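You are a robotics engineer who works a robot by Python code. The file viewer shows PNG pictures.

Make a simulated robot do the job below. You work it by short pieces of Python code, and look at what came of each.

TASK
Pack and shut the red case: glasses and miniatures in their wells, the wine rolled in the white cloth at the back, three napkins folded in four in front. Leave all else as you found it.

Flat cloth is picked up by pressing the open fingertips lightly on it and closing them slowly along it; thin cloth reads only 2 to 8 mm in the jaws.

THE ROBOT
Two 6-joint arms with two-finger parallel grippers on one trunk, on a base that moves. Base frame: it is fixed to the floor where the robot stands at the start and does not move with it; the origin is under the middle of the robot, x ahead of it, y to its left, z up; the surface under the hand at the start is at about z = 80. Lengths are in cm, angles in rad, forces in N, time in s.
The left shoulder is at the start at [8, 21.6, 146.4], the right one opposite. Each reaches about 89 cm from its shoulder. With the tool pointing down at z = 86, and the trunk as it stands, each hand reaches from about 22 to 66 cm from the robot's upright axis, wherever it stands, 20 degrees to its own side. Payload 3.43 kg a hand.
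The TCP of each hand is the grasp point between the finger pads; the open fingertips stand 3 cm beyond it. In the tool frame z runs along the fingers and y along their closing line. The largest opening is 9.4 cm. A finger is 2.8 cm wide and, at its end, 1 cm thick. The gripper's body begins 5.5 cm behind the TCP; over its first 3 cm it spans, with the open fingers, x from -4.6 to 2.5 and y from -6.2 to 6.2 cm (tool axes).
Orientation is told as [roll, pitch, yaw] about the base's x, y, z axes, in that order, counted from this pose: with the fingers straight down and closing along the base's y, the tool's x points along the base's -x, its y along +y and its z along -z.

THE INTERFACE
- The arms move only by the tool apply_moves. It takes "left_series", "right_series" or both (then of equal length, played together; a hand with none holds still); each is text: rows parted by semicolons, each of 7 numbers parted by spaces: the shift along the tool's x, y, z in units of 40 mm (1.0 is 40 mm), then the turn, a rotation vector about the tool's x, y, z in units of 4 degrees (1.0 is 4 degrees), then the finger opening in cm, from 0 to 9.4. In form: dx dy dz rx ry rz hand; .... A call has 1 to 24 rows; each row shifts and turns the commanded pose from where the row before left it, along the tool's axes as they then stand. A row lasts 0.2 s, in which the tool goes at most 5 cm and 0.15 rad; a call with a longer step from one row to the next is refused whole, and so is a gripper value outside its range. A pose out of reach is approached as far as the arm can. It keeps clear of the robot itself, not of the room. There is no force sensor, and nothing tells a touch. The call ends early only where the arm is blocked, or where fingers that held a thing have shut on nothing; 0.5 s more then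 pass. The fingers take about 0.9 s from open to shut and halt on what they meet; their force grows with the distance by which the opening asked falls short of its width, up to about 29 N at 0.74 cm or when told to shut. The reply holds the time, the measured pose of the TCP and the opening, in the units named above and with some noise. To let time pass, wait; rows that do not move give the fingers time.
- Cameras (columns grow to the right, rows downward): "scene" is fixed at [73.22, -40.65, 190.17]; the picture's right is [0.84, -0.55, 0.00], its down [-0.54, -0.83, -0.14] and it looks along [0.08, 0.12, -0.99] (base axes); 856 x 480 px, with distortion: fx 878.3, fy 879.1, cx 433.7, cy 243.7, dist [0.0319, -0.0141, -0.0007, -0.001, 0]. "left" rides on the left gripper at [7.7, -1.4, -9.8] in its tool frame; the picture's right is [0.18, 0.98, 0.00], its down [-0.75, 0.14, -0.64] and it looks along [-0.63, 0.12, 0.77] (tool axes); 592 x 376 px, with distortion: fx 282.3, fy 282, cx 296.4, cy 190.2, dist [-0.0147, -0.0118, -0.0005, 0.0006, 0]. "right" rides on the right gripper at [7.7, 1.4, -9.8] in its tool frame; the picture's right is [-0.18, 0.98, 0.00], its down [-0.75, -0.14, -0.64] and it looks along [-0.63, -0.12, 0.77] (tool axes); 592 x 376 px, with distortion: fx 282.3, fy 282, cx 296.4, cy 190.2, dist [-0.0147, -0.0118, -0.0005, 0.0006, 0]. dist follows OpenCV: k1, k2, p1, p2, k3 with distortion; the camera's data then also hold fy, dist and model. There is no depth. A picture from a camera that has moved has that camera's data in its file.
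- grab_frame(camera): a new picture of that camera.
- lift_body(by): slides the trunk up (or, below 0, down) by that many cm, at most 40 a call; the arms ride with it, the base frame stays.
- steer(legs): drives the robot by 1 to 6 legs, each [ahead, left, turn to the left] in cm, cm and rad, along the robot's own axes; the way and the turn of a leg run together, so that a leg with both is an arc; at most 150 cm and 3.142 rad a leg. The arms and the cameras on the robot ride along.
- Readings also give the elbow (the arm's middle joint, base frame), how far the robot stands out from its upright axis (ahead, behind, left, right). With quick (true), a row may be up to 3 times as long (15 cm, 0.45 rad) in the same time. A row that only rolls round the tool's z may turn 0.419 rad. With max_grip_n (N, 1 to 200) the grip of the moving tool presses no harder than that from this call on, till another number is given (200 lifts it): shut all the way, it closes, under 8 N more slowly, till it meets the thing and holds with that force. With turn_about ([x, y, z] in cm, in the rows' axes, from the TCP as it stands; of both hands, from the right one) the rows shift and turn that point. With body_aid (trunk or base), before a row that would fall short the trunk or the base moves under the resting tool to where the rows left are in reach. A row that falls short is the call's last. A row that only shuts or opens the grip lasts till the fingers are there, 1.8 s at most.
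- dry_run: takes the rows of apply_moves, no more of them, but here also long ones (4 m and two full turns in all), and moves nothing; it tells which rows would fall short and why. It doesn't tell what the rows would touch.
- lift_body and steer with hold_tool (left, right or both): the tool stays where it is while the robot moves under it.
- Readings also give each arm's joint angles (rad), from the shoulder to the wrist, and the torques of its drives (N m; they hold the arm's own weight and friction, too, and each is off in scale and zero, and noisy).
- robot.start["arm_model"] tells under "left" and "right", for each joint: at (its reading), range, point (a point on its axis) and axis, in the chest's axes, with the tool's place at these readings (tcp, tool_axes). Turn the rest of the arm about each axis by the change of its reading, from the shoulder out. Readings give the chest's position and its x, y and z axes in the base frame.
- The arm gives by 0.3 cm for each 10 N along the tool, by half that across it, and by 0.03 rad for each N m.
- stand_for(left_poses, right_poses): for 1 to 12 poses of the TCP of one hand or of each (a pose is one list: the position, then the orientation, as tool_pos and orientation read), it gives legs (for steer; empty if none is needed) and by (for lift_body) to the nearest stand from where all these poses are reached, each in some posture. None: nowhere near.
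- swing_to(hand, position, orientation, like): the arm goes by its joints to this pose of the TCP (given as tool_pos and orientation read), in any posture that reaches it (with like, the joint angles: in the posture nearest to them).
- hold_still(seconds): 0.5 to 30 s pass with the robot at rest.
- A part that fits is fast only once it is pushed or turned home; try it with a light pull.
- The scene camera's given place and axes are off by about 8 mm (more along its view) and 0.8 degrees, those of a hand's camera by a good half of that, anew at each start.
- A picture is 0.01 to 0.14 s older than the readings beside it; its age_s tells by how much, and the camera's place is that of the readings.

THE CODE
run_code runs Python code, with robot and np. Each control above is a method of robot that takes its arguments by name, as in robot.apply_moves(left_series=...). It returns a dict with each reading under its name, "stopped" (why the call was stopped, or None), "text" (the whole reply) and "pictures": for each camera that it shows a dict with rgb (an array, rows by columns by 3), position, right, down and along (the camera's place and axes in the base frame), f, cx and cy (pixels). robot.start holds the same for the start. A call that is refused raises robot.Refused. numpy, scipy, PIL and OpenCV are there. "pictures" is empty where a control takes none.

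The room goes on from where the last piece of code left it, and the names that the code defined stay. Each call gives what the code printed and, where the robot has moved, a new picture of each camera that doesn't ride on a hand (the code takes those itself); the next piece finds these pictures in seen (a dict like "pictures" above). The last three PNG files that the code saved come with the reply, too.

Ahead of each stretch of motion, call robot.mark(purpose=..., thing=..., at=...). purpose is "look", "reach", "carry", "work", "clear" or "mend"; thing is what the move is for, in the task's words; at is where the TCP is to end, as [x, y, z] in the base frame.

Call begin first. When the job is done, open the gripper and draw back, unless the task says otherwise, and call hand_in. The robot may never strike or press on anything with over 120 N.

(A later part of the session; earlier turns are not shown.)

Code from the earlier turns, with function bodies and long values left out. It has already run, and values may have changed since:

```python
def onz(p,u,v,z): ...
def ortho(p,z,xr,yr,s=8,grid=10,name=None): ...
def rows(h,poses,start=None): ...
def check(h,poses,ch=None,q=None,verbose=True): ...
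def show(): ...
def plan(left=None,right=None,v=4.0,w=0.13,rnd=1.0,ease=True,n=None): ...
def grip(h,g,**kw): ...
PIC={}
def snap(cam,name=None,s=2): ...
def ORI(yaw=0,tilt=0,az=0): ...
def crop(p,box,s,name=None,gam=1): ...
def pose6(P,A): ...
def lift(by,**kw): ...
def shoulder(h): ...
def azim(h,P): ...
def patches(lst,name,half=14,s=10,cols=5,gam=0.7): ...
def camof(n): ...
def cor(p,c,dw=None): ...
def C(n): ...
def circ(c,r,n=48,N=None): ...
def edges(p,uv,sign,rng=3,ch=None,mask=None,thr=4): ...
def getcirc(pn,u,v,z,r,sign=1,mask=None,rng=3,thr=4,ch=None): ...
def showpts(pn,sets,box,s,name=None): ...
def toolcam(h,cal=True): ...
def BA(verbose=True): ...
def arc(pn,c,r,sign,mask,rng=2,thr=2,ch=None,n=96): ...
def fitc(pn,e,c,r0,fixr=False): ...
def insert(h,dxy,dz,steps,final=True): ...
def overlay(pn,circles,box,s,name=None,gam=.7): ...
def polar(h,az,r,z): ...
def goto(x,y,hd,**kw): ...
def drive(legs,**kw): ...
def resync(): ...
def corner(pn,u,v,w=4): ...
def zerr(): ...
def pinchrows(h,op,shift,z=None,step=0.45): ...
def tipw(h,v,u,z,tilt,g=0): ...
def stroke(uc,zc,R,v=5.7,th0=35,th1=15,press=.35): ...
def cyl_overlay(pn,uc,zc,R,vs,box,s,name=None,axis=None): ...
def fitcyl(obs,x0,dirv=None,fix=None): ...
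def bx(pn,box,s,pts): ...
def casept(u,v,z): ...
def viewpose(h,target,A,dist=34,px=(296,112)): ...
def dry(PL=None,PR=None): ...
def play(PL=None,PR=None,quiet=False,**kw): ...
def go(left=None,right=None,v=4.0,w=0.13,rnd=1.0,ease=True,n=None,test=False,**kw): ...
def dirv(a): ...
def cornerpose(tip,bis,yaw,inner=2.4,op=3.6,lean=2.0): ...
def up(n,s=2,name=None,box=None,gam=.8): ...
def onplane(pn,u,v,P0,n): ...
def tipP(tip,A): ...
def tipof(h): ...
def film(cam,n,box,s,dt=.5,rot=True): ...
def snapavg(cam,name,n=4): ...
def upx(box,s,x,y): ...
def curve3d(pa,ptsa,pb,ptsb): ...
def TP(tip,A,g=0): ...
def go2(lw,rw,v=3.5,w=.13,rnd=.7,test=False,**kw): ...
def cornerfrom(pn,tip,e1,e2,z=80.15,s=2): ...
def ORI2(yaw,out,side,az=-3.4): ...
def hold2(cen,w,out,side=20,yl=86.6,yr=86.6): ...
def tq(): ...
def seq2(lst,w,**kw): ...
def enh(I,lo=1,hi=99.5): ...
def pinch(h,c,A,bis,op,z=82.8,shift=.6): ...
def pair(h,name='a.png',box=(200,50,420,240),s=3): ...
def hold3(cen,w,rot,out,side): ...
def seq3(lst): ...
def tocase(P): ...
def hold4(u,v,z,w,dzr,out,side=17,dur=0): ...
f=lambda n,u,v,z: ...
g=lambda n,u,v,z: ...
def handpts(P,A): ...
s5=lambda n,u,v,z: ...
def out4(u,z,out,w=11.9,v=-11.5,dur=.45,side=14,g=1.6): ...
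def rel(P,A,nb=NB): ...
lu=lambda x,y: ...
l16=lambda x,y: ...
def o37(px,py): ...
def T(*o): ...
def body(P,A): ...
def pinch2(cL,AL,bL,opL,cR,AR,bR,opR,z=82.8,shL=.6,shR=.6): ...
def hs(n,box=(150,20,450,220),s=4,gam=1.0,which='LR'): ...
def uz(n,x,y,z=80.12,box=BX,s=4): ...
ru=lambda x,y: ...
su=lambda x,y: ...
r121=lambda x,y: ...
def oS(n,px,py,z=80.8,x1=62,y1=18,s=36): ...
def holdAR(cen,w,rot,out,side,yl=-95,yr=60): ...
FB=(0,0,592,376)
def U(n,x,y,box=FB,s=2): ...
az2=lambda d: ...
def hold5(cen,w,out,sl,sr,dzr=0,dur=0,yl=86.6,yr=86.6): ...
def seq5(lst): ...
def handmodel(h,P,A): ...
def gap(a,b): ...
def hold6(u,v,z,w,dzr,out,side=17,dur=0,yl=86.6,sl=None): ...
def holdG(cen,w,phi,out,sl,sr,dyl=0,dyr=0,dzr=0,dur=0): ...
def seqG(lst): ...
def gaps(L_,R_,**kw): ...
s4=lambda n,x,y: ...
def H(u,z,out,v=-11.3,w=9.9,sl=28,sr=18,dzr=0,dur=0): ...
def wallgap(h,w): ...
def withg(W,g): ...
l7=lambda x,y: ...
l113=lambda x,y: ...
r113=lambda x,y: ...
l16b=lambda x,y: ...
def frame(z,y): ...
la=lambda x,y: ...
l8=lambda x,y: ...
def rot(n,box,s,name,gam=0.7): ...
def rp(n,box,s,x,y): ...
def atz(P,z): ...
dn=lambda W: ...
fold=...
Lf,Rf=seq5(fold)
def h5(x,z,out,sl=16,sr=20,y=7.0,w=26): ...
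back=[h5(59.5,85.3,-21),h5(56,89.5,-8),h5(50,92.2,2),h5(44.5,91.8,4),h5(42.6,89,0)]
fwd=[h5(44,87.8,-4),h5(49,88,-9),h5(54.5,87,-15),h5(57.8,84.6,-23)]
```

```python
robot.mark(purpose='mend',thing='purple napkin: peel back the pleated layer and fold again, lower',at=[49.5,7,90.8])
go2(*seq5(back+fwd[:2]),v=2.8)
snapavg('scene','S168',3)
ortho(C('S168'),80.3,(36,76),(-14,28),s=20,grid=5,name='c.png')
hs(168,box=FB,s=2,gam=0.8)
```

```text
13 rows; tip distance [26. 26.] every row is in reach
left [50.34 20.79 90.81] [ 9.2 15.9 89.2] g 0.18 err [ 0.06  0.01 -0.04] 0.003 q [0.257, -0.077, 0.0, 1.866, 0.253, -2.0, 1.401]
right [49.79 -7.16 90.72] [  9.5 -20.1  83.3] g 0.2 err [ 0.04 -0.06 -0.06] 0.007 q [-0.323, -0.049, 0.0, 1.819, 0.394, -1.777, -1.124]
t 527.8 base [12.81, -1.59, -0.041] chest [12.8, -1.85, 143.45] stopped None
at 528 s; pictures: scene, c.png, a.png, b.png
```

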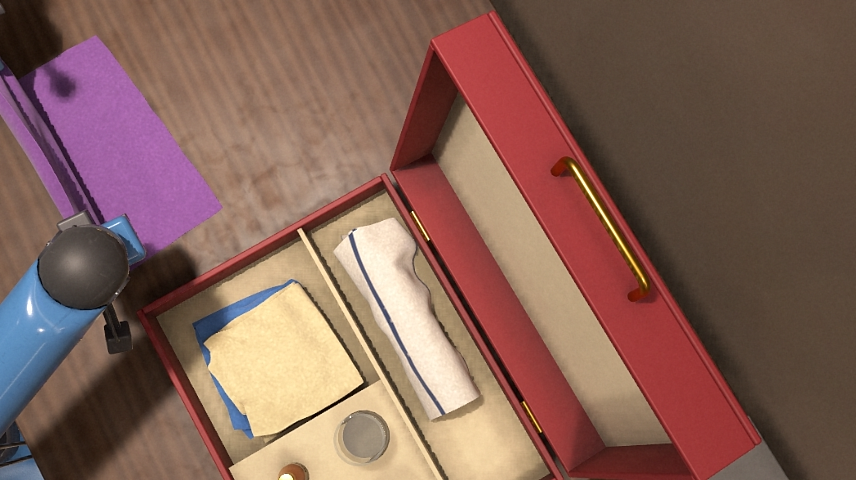

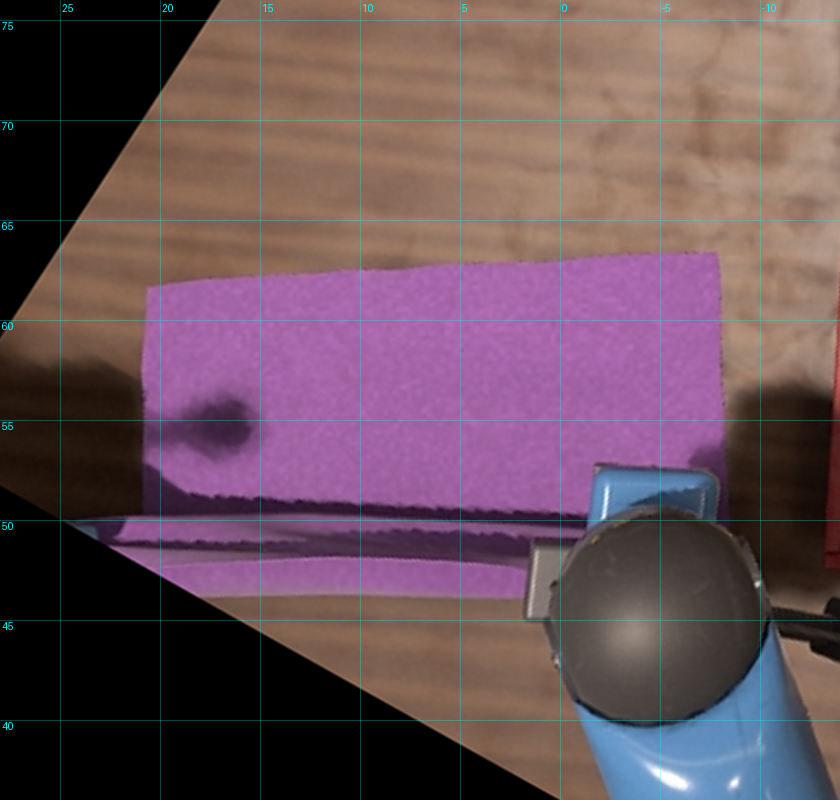

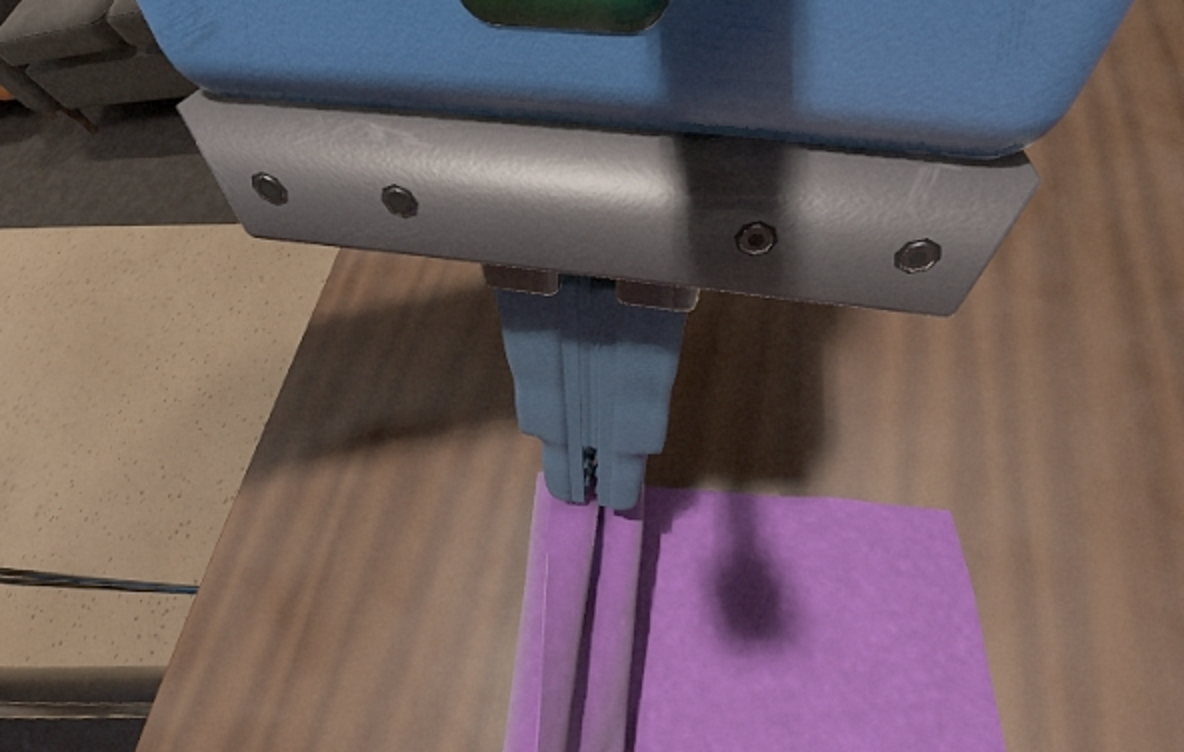

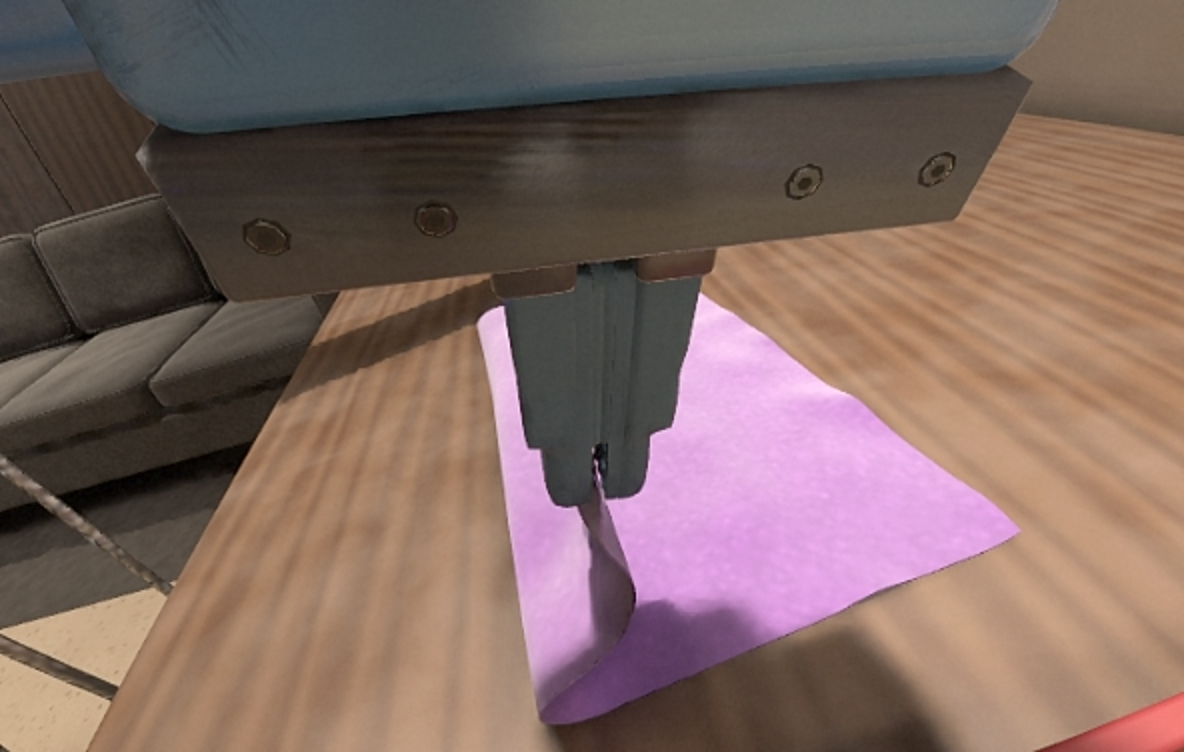

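```python
F2=[((54.5,6.8,87),26,91.5,-15,16,20),((57.7,6.7,84.6),26,93,-23,17,20),((59.6,6.6,82.4),26,93.2,-30,18,20)]
Lf,Rf=seqG(F2); print(wallgap('right',Rf[-1]))
if go2(Lf,Rf,v=2.0,test=True):
    robot.mark(purpose='work',thing='purple napkin: first fold',at=[61,6.6,84.9])
    go2(Lf,Rf,v=2.0)
    snapavg('scene','S169',3)
    ortho(C('S169'),80.3,(36,76),(-14,28),s=20,grid=5,name='c.png')
    hs(169,box=FB,s=2,gam=0.8)
```

```text
[11.5, 3.7, 18.4, 3.5, 20.4, 17.4]
8 rows; tip distance [26. 26.] every row is in reach
8 rows; tip distance [26. 26.] every row is in reach
left [60.32 20.5  84.94] [ 30.4  12.3 101.3] g 0.18 err [0.06 0.08 0.02] 0.002 q [0.185, 0.415, 0.0, 0.967, 0.225, -1.906, 1.583]
right [61.78 -7.5  84.73] [ 31.7 -20.6  81.7] g 0.2 err [ 0.01 -0.01 -0.05] 0.008 q [-0.208, 0.628, 0.0, 0.56, 0.463, -1.655, -1.436]
t 530.8 base [12.82, -1.59, -0.041] chest [12.79, -1.85, 143.45] stopped None
at 531 s; pictures: scene, c.png, a.png, b.png
```

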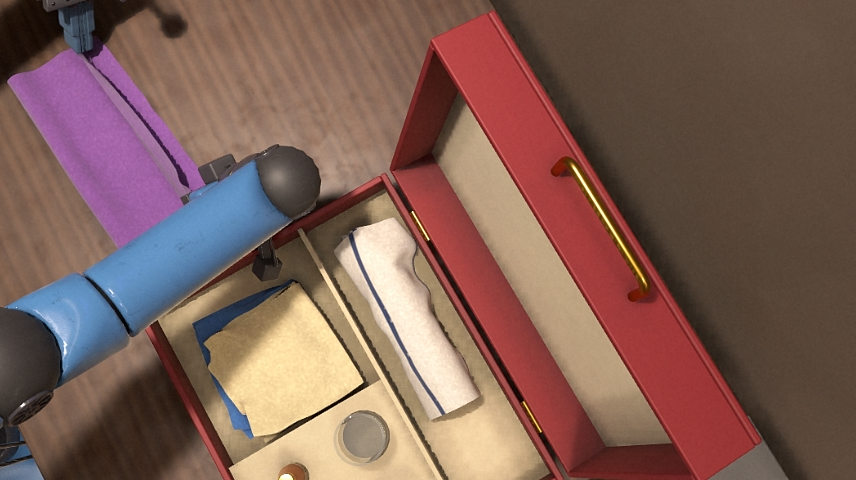

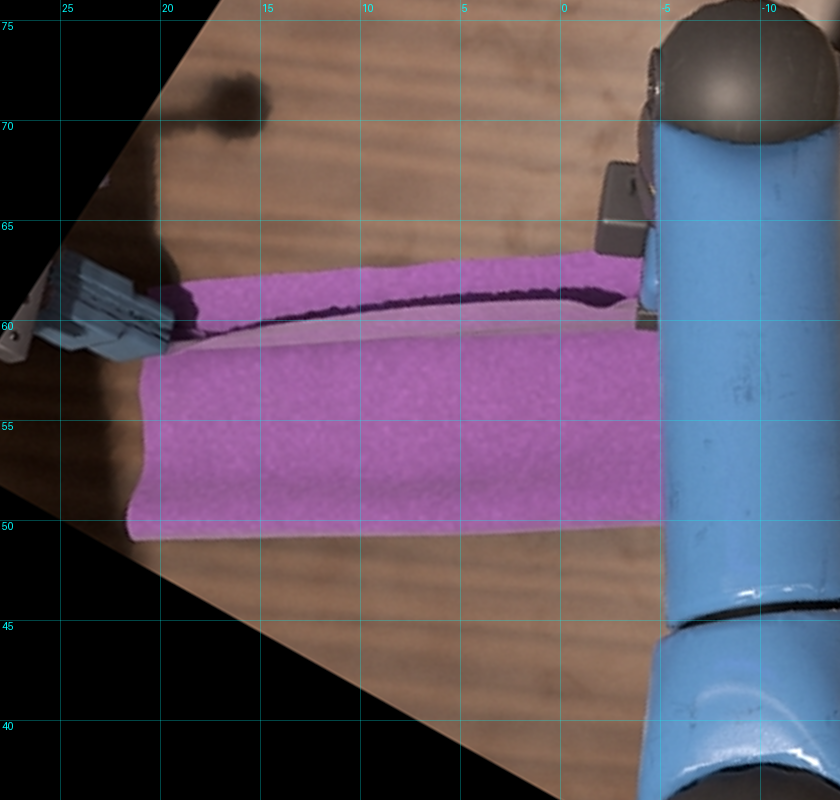

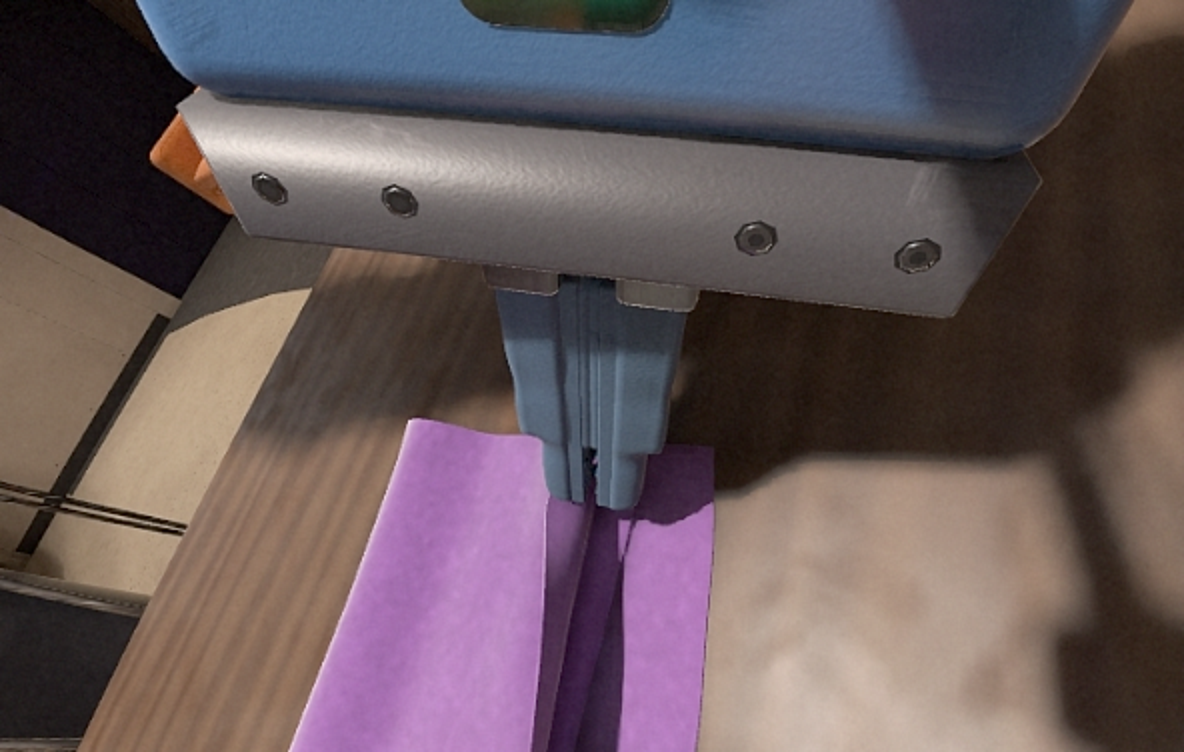

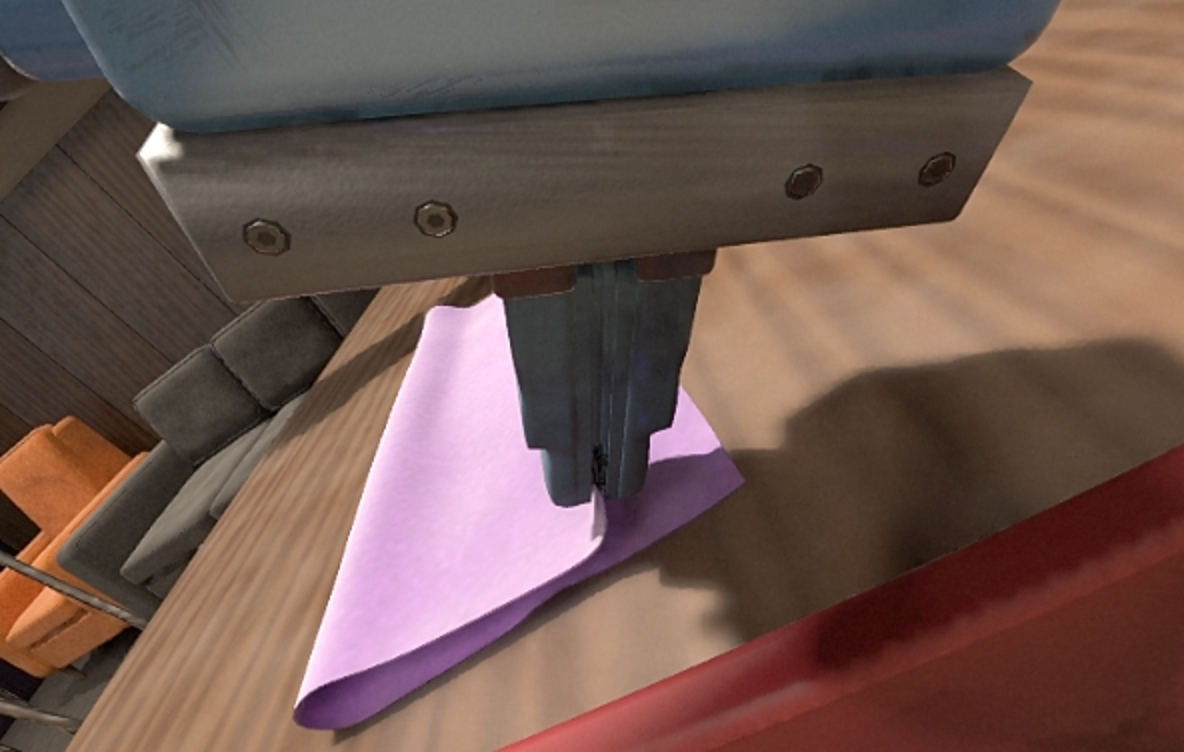

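```python
F3=[((60.3,6.6,81.6),25.9,93.2,-33,18,19)]
L3,R3=seqG(F3); print(wallgap('right',R3[-1]))
B=[((62.3,6.6,81.5),26.2,93.2,-29,17,17),((63.8,6.6,83),26.6,93.2,-23,15,15),((64,8,89),27.5,91,-8,10,10)]
LB,RB=seqG(B); print([wallgap('right',r) for r in RB])
go2(L3+LB,R3+RB,v=1.5,test=True)
```

```text
[12.2, 3.0, 18.3, 3.2, 21.1, 17.5]
[[13.5, 3.6, 19.0, 3.0, 21.9, 18.0], [14.7, 5.3, 20.0, 5.0, 22.7, 18.9], [16.0, 9.6, 25.1, 10.2, 25.1, 22.9]]
9 rows; tip distance [25.9 27.5] right hand would fall short: row 1, 2 (row 1: the arm is stretched; short by 0.4 cm and 0.017 rad; another posture of the arm reaches the last pose; with body_aid the robot looks for a place from which the rows are in reach)
at 531 s; pictures: scene
```

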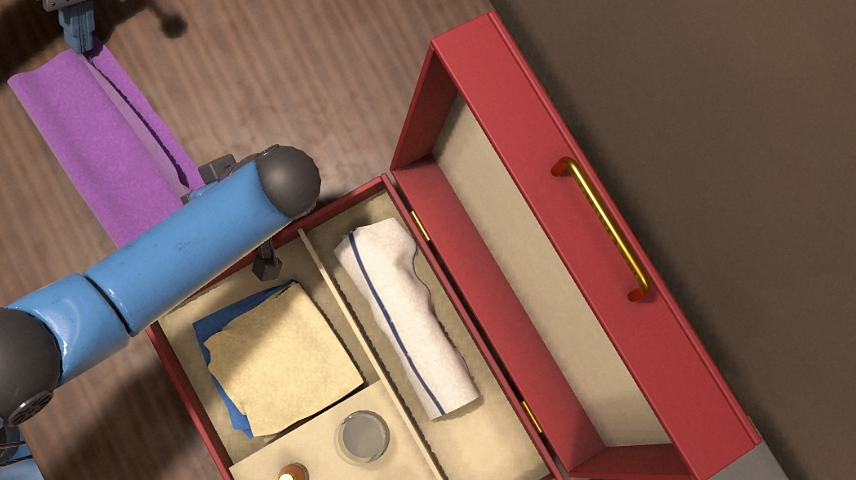

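```python
L3,R3=seqG([((60.3,6.6,81.7),25.9,93.2,-28,18,19)])
B=[((62.3,6.6,81.5),26.2,93.2,-22,17,17),((63.8,6.6,83),26.6,93.2,-17,15,15),((64,8,89),27.5,91,-5,10,10)]
LB,RB=seqG(B)
if go2(L3+LB,R3+RB,v=1.5,test=True):
    go2(L3,R3,v=1.5,quiet=True)
    robot.mark(purpose='clear',thing='purple napkin: let go of the folded hem',at=[64,8,92])
    play(withg(L3,1.4),withg(R3,1.4),quiet=True)
    go2(withg(LB,1.4),withg(RB,1.4),v=1.8)
    snapavg('scene','S170',3)
    ortho(C('S170'),80.3,(36,76),(-14,28),s=20,grid=5,name='c.png')
    hs(170,box=FB,s=2,gam=0.8)
```

```text
9 rows; tip distance [26.  27.5] every row is in reach
1 rows; tip distance [25.9 25.9] every row is in reach
7 rows; tip distance [26.1 27.5] every row is in reach
left [64.1  22.44 91.93] [ 4.9  9.3 91.8] g 1.38 err [ 0.09  0.19 -0.02] 0.006 q [0.188, 0.251, 0.0, 1.524, 0.157, -1.876, 1.489]
right [64.51 -6.26 91.81] [  5.  -10.3  90.3] g 1.4 err [ 0.    0.02 -0.13] 0.003 q [-0.332, 0.368, 0.0, 1.349, 0.201, -1.747, -1.262]
t 535.0 base [12.81, -1.59, -0.041] chest [12.84, -1.84, 143.45] stopped None
at 535 s; pictures: scene, c.png, a.png, b.png
```

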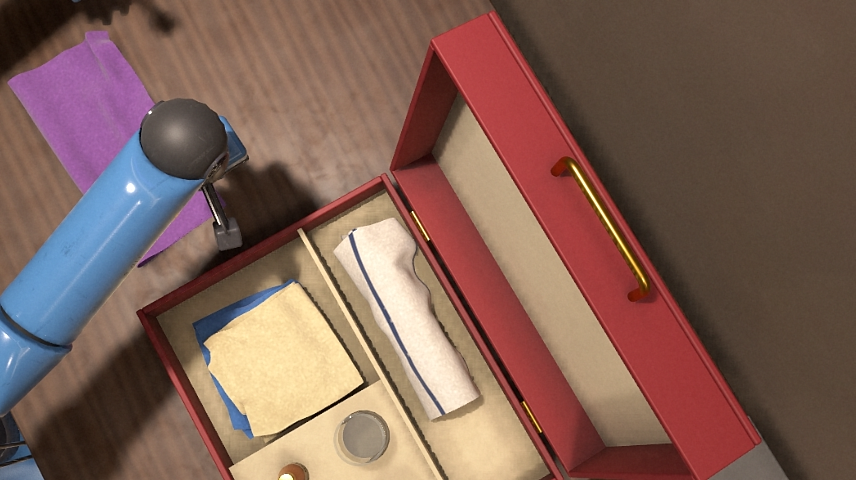

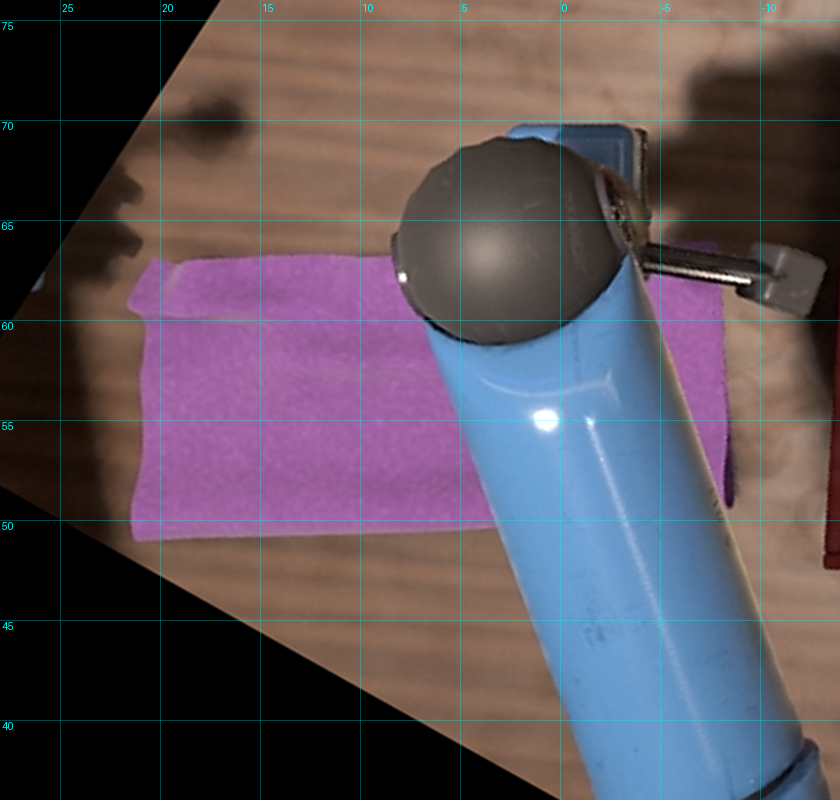

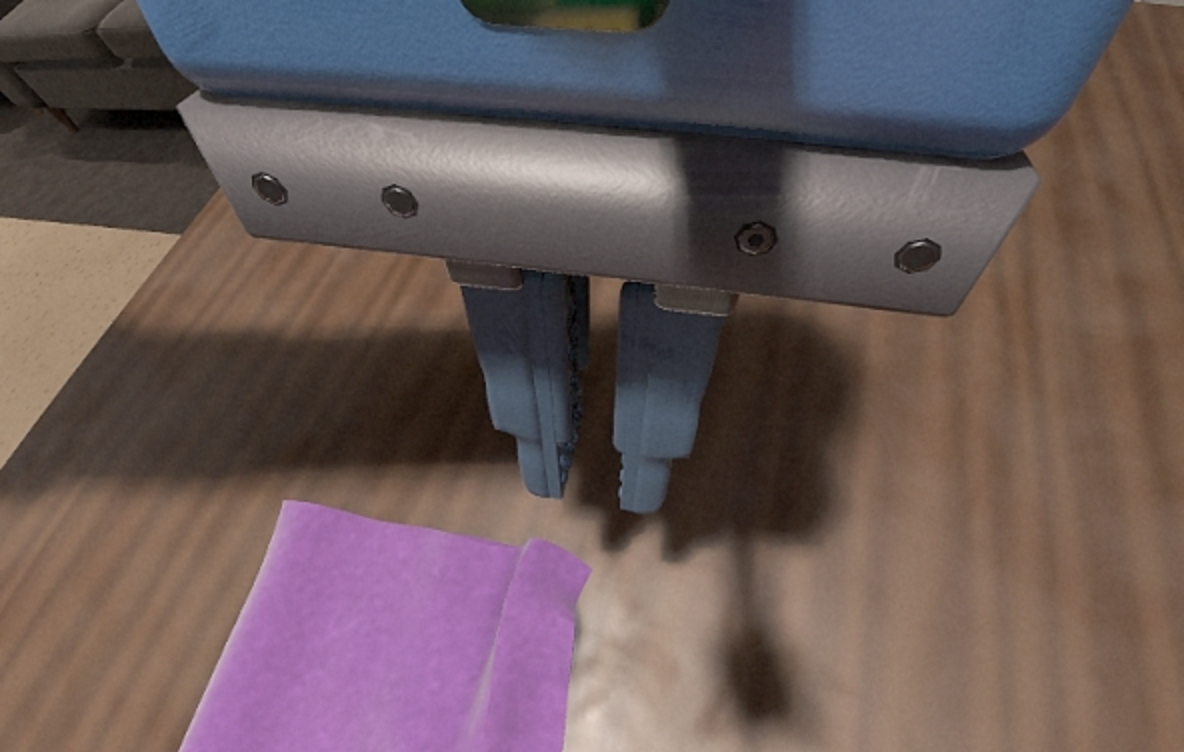

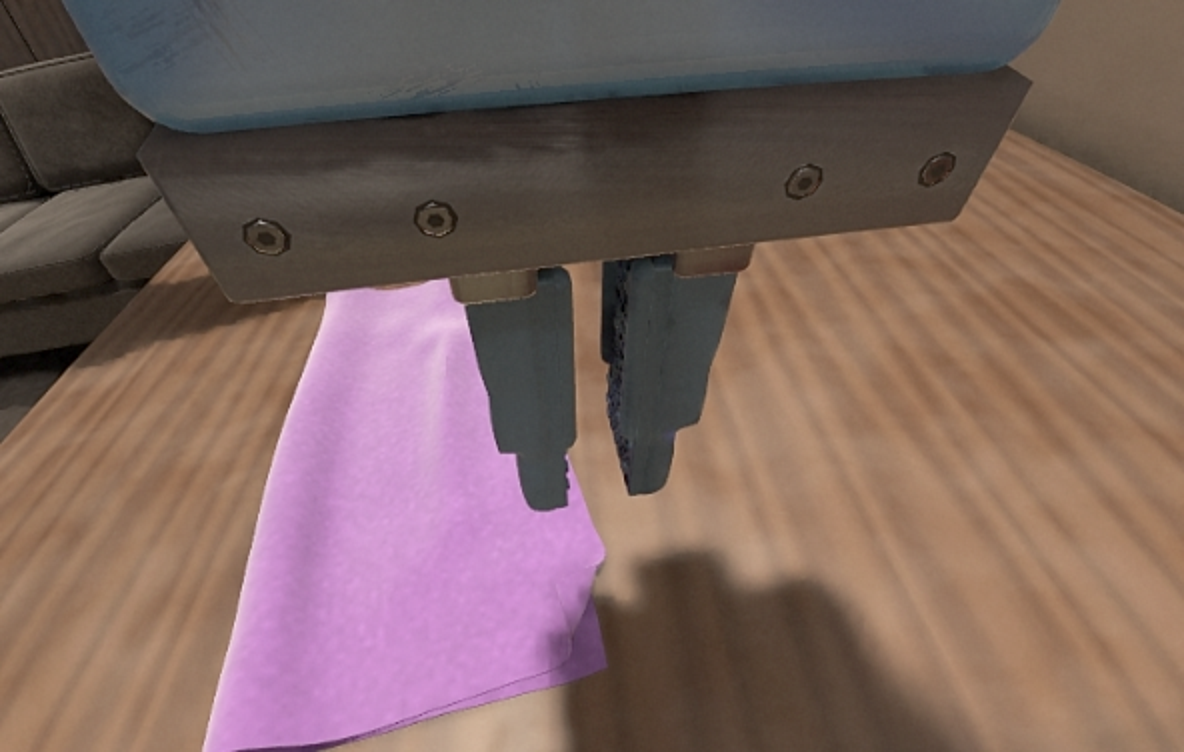

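```python
rot('R170',(230,250,330,360),10,'a.png',0.8)
rot('L170',(225,250,325,360),10,'b.png',0.8)
crop(PIC['S170'],(60,15,140,95),12,'c.png',0.8)
```

```text
at 535 s; pictures: a.png, b.png, c.png
```

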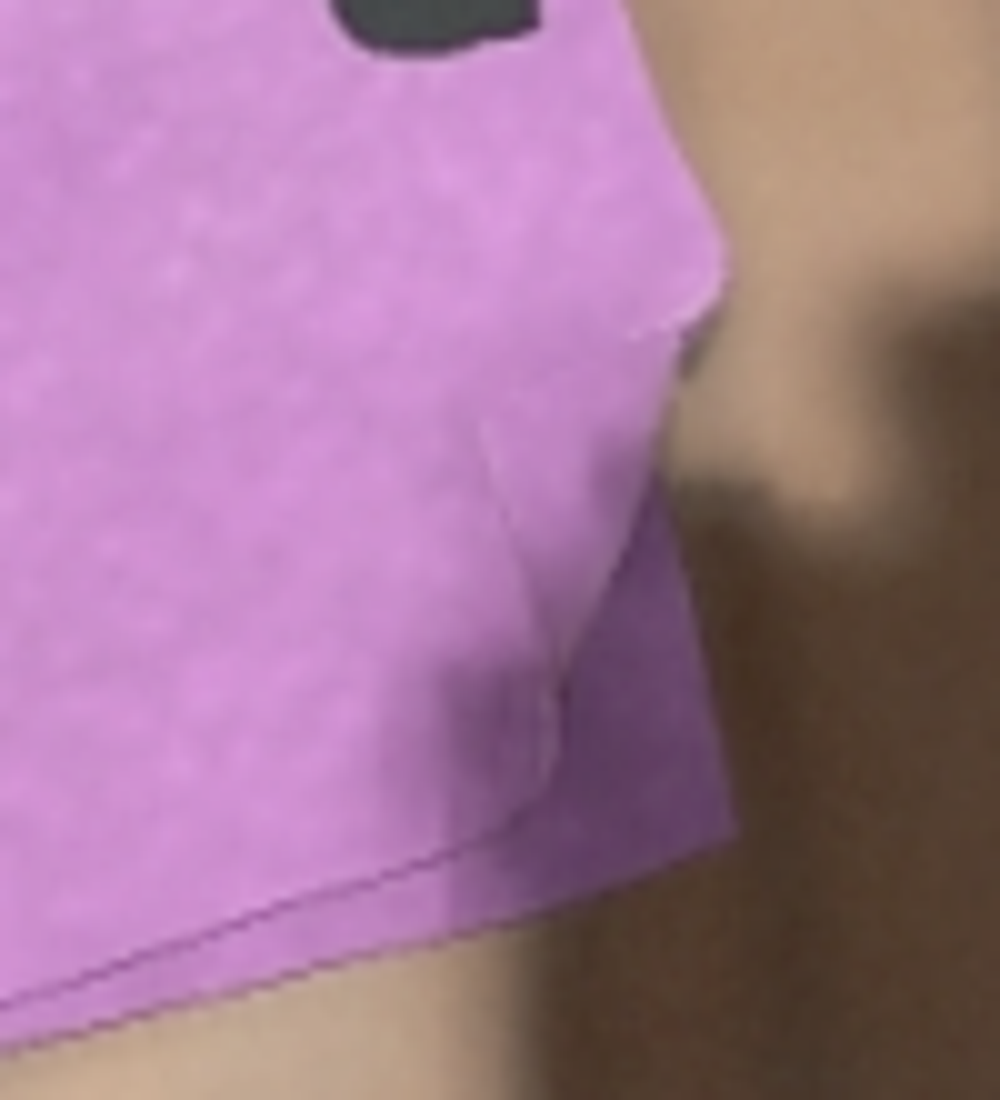

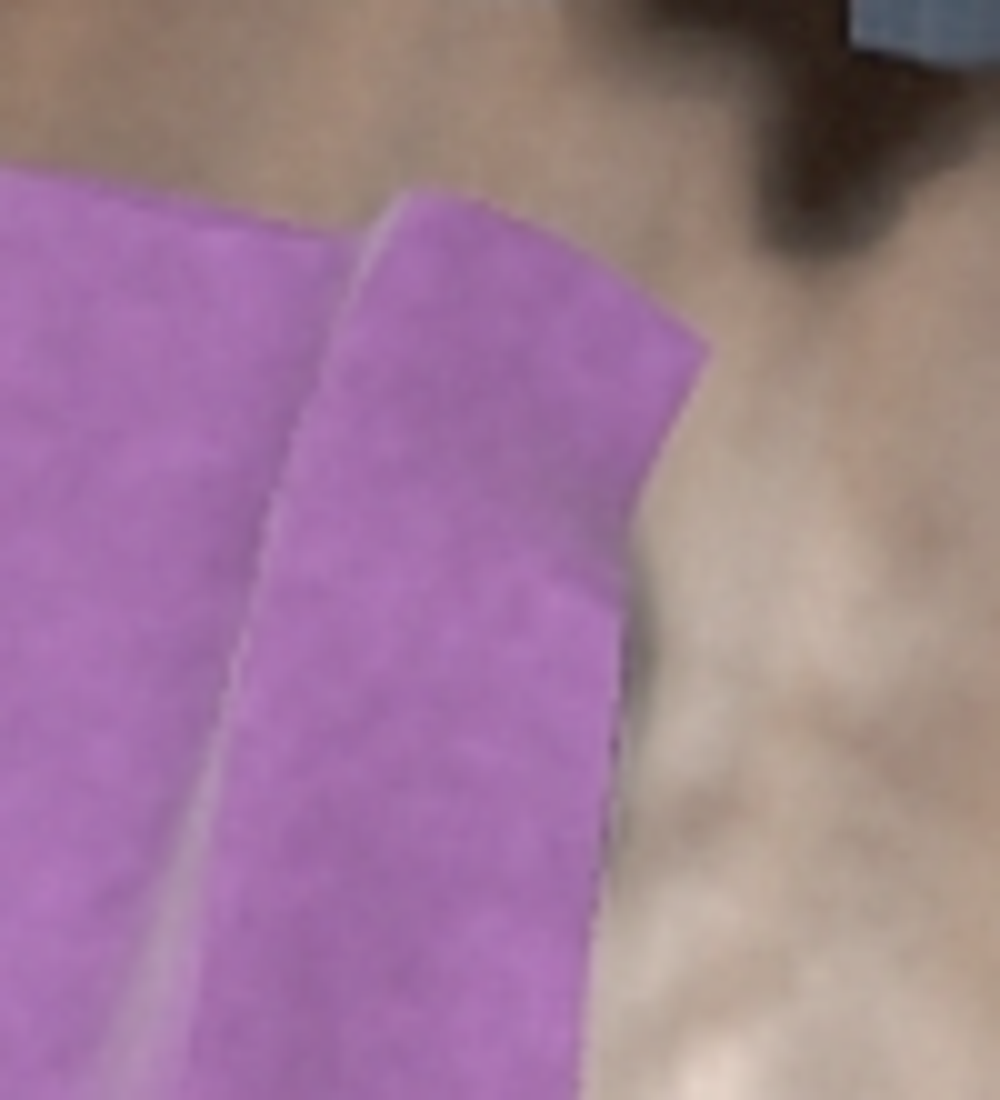

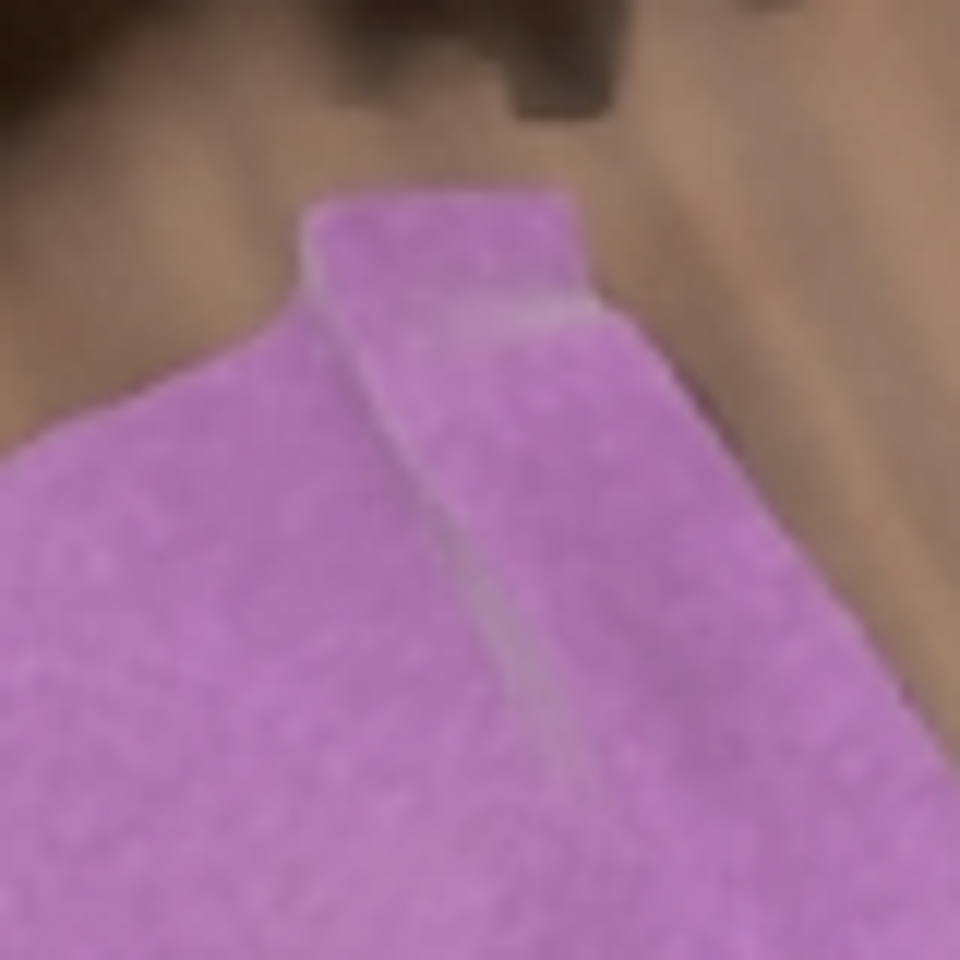

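```python
A1=ORI(66,0,0)
RW=[TP((60.5,-4.6,86),ORI2(76,-2,4),1.4),TP((58.6,-4.1,82.6),A1,1.4),TP((59.6,-4.6,80.95),A1,1.4),TP((62.3,-5.8,80.9),A1,1.4),TP((65.2,-7.1,80.9),A1,1.4)]
LW=[TP((64,25,90),ORI2(65,0,-6),2.2),TP((63.6,28,90.5),ORI2(40,2,-3),3),TP((63.4,30,91),ORI2(28,2,-2),3.4),TP((63.2,32,91.3),ORI2(12,3,0),3.8),TP((63,33.5,91.6),ORI2(-4,3,0),4.2)]
RW2=[TP((65.3,-6,84.5),ORI(64,2,0),2),TP((60,3,90),ORI(56,4,20),3.4),TP((52,14,90),ORI(48,3,30),4.4),TP((49.6,18.6,88),ORI(45,2,-45),4.4)]
LW2=[TP((63,34,91.8),ORI2(-12,3,0),4.4),TP((63,34.5,92),ORI2(-25,3,0),4.8),TP((63,35,92),ORI2(-35,3,0),4.8),TP((63,35,92),ORI2(-40,3,0),4.8)]
print(min(gaps(LW+LW2,RW+RW2)))
ok=go2(LW+LW2,RW+RW2,v=4.5,w=.15,test=True)
if ok:
    robot.mark(purpose='work',thing='purple napkin: stroke the standing corner flat',at=[65.2,-7.1,83.9])
    go2(LW,RW,v=2.0,rnd=0.4,quiet=True)
    robot.mark(purpose='reach',thing='purple napkin: fold corner at its left end',at=[49.6,18.6,91])
    go2(LW2,RW2,v=3.8)
    snapavg('scene','S171',3)
    ortho(C('S171'),80.3,(36,76),(-14,28),s=20,grid=5,name='c.png')
    hs(171,box=FB,s=2,gam=0.8)
```

```text
6.9
21 rows; tip distance [21.6 41.4] right hand would fall short: row 21 (row 21: the arm would meet the robot's body; short by 1.3 cm and 0.017 rad; no clear posture reaches the last pose from here; it does with the base 0.0 cm ahead and 10.0 to the left; it does with the tool turned by [0.192, 0.192, 0.0] rad about the base axes; with body_aid the robot looks for a place from which the rows are in reach)
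at 535 s; pictures: scene
```

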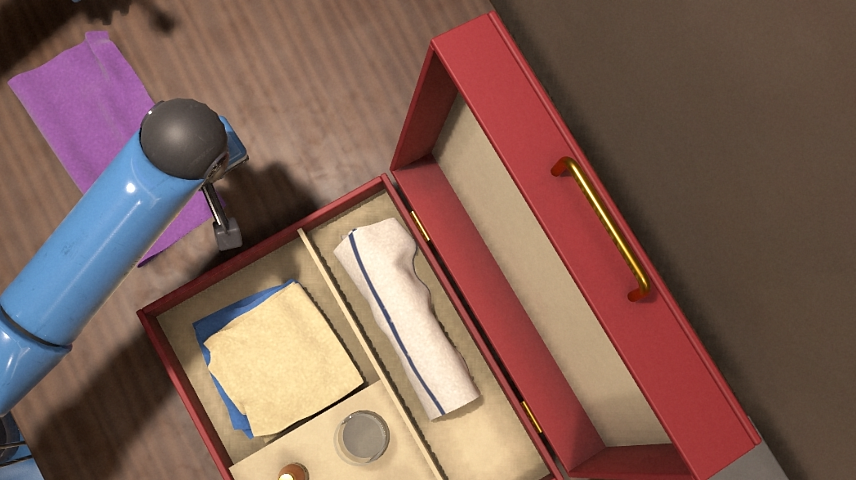

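```python
import io,contextlib
def tst(LW,RW,nb=None,dz=0,v=9):
    f=lambda W:[((rel(P,A,nb)[0] if nb else P)-[0,0,dz],(rel(P,A,nb)[1] if nb else A),g) for P,A,g in W]
    LW,RW=f(LW),f(RW)
    a=[];b=[]
    t=dry(LW,RW)
    return t
PRp,ARp=cornerpose(np.array([49.1,21.1]),-45,45,2.9,4.4,2); PRp[2]=82.75
PLp,ALp=cornerpose(np.array([61.7,20.6]),-130,-40,3.4,4.8,2); PLp[2]=82.75
Rlean=TP((50.7,19.5,81.2),ORI(45,32,45)); Lw=TP((63,35,92),ORI2(-40,3,0))
for nb in [(12.8,-1.6,-2.4),(10,-1.6,-2.4),(8,-1.6,-2.4),(10,1,-2.4),(12.4,3,-2.4),(12.4,-1.6,6),(9,0,0)]:
    print(nb,tst([Lw,Lw,Lw,(PLp,ALp,0)],[TP((56,8,90),ORI(50,3,30)),(PRp,ARp,0),Rlean,Rlean],nb)[:200])
```

```text
(12.8, -1.6, -2.4) left hand would fall short: row 4 (row 4: the arm would meet the other arm; short by 11.3 cm and 0.035 rad; another posture of the arm reaches the last pose; with body_aid the robot looks for a place 
(10, -1.6, -2.4) right hand would fall short: row 2 (row 2: the arm would meet the robot's body; short by 0.5 cm and 0.0 rad; another posture of the arm reaches the last pose; with body_aid the robot looks for a place
(8, -1.6, -2.4) right hand would fall short: row 2 (row 2: the arm is stretched; short by 1.2 cm and 0.0 rad; another posture of the arm reaches the last pose; with body_aid the robot looks for a place from which the
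(10, 1, -2.4) every row is in reach
(12.4, 3, -2.4) every row is in reach
(12.4, -1.6, 6) every row is in reach
(9, 0, 0) every row is in reach
at 535 s; pictures: scene
```

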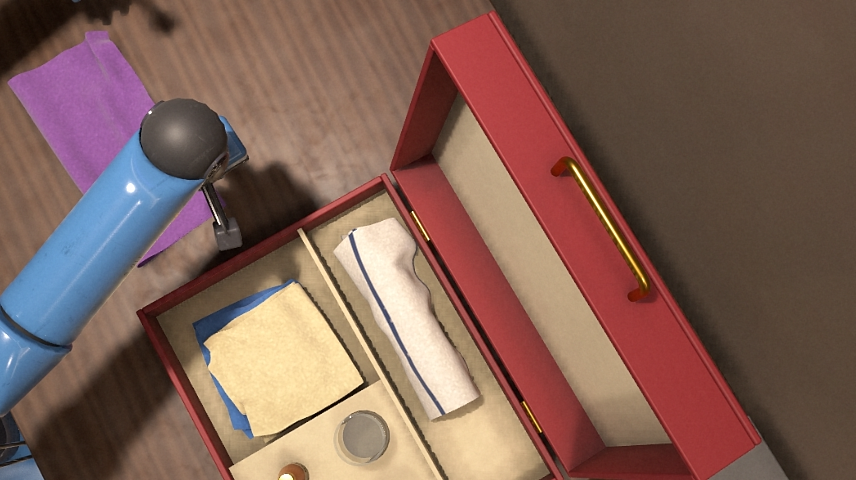

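```python
dzs=0.7
CARRY=[((57,19,91),9.3,12,3,8,36,-35,25),((58.5,10,99),9.5,42,12,18,30,-20,10),((57,-2,109),9.7,70,27,26,22,-5,0),(casept(5,-11,114),9.9,86.6,35,28,18)]
LAY=[H(3.6,110+dzs,31,-10.7),H(4.6,107+dzs,28,-10.7),H(10,104.5+dzs,24,-10.8),H(17.5,99.8+dzs,17,-11),H(22.8,95+dzs,11,-11.2)]
FOLD=[H(23.2,92.3+dzs,10,-11.8),H(19,92.8+dzs,13,-12.3),H(14,91.3+dzs,18,-12.8,sl=27,sr=18),H(9.8,88.2+dzs,22,-13.1,sl=26,sr=17,dur=.2),H(7.1,84.4+dzs,25,-13.2,sl=25,sr=16,dur=.4),H(4.6,83.9+dzs,18,-13.1,w=10.2,sl=25,sr=15,dur=.2),H(3.8,87,16,-12.8,w=11.5,sl=24,sr=14)]
La,Ra=seqG(CARRY+LAY+FOLD)
for nb in [(12.8,-1.6,-2.4),(10,1,-2.4),(12.4,3,-2.4),(12.4,-1.6,6),(9,0,0),(10.5,0.5,-2.4),(11.5,1.5,-2.4)]:
    print(nb,tst(La,Ra,nb,4.2)[:260])
    print('    pinch:',tst([Lw,Lw,Lw,(PLp,ALp,0)],[TP((56,8,90),ORI(50,3,30)),(PRp,ARp,0),Rlean,Rlean],nb)[:120])
```

```text
(12.8, -1.6, -2.4) right hand would fall short: row 1, 2 (row 1: the arm would meet the robot's body; short by 5.6 cm and 0.227 rad; another posture of the arm reaches the last pose; with body_aid the robot looks for a place from which the rows are in reach)
    pinch: left hand would fall short: row 4 (row 4: the arm would meet the other arm; short by 11.3 cm and 0.035 rad; another post
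(10, 1, -2.4) left hand would fall short: row 10 (row 10: the arm is stretched; short by 0.3 cm and 0.0 rad; the last pose is in reach with the trunk moved by 5.0 cm; with body_aid the robot looks for a place from which the rows are in reach)
right hand would fall short: ro
    pinch: every row is in reach
(12.4, 3, -2.4) right hand would fall short: row 1, 2 (row 1: the arm would meet the robot's body; short by 3.3 cm and 0.157 rad; another posture of the arm reaches the last pose; with body_aid the robot looks for a place from which the rows are in reach)
    pinch: every row is in reach
(12.4, -1.6, 6) left hand would fall short: row 1, 4, 5 (row 1: the arm would meet the other arm; short by 0.5 cm and 0.105 rad; the last pose is in reach with the trunk moved by 5.0 cm; with body_aid the robot looks for a place from which the rows are in reach)
right hand wo
    pinch: every row is in reach
(9, 0, 0) left hand would fall short: row 10 (row 10: the arm is stretched; short by 1.8 cm and 0.017 rad; the last pose is in reach with the trunk moved by 5.0 cm; with body_aid the robot looks for a place from which the rows are in reach)
right hand would fall short: 
    pinch: every row is in reach
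(10.5, 0.5, -2.4) right hand would fall short: row 1, 2 (row 1: the arm would meet the robot's body; short by 3.3 cm and 0.157 rad; another posture of the arm reaches the last pose; with body_aid the robot looks for a place from which the rows are in reach)
    pinch: every row is in reach
(11.5, 1.5, -2.4) right hand would fall short: row 1, 2 (row 1: the arm would meet the robot's body; short by 3.4 cm and 0.157 rad; another posture of the arm reaches the last pose; with body_aid the robot looks for a place from which the rows are in reach)
    pinch: every row is in reach
at 535 s; pictures: scene
```

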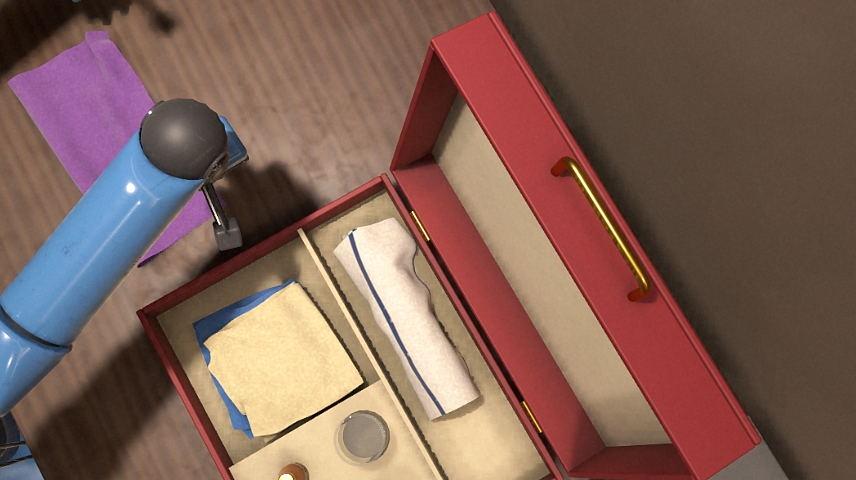

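```python
CARRY=[((58.5,14.5,90.5),9.3,12,3,8,35,-35,25),((60,7,99),9.5,42,12,18,30,-20,10),((58,-3,109),9.7,70,27,26,22,-5,0),(casept(5,-11,114),9.9,86.6,35,28,18)]
La,Ra=seqG(CARRY+LAY+FOLD)
for nb in [(12.6,3,-2.4),(12.6,2.2,-2.4),(12.2,3.6,-2.4),(13,4,-2.4)]:
    print(nb,tst(La,Ra,nb,4.2)[:260])
    print('    pinch:',tst([Lw,Lw,Lw,(PLp,ALp,0)],[TP((56,8,90),ORI(50,3,30)),(PRp,ARp,0),Rlean,Rlean],nb)[:120])
```

```text
(12.6, 3, -2.4) every row is in reach
    pinch: every row is in reach
(12.6, 2.2, -2.4) right hand would fall short: row 1 (row 1: the arm would meet the robot's body; short by 0.9 cm and 0.052 rad; another posture of the arm reaches the last pose; with body_aid the robot looks for a place from which the rows are in reach)
    pinch: every row is in reach
(12.2, 3.6, -2.4) every row is in reach
    pinch: every row is in reach
(13, 4, -2.4) every row is in reach
    pinch: every row is in reach
at 535 s; pictures: scene
```

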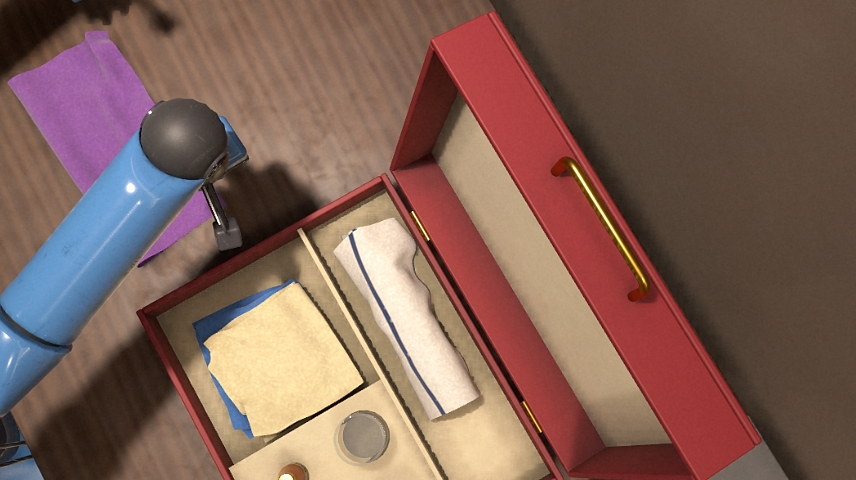

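```python
LW=[TP((64,24,90),ORI2(65,0,-6),2.2),TP((63.6,26,90.5),ORI2(40,2,-3),3),TP((63.4,27,91),ORI2(28,2,-2),3.4),TP((63.2,28,91.3),ORI2(12,3,0),3.8),TP((63,29,91.6),ORI2(-4,3,0),4.2)]
RW2=[TP((65.3,-6,84.5),ORI(64,2,0),2),TP((60,1,89),ORI(56,4,20),3.4),TP((53,9,89.5),ORI(48,3,30),4.4),TP((49.6,13.4,88),ORI(45,2,-45),4.4)]
LW2=[TP((63,29.5,91.8),ORI2(-12,3,0),4.4),TP((63,30,92),ORI2(-25,3,0),4.8),TP((63,30,92),ORI2(-35,3,0),4.8),TP((63,30,92),ORI2(-40,3,0),4.8)]
print(min(gaps(LW+LW2,RW+RW2)))
ok=go2(LW+LW2,RW+RW2,v=4.5,w=.15,test=True)
if ok:
    robot.mark(purpose='work',thing='purple napkin: stroke the standing corner flat',at=[65.2,-7.1,83.9])
    go2(LW,RW,v=2.0,rnd=0.4,quiet=True)
    robot.mark(purpose='reach',thing='purple napkin: fold corner at its left end',at=[49.6,18.6,91])
    go2(LW2,RW2,v=3.8,quiet=True)
    goto(12.8,3.6,-2.4); resync()
    snapavg('scene','S171',3)
    ortho(C('S171'),80.3,(36,76),(-14,28),s=20,grid=5,name='c.png')
    hs(171,box=FB,s=2,gam=0.8)
```

```text
7.1
20 rows; tip distance [21.7 37.1] every row is in reach
15 rows; tip distance [27.7 37.7] every row is in reach
9 rows; tip distance [21.7 37. ] every row is in reach
left [62.91 35.56 94.87] [  1.6  -2.5 -40.2] g 4.88 err [-0.01  0.39  0.  ] 0.0 q [0.309, 0.187, 0.0, 1.719, 0.019, -1.857, -0.96]
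right [49.56 18.9  90.82] [-2.1  0.1 45.3] g 4.42 err [-0.01  0.39  0.  ] 0.0 q [-0.956, 0.346, 0.0, 1.367, -0.035, -1.716, 0.117]
t 542.5 base [12.74, 3.18, -0.049] chest [12.83, 3.67, 143.45] stopped None
at 543 s; pictures: scene, c.png, a.png, b.png
```

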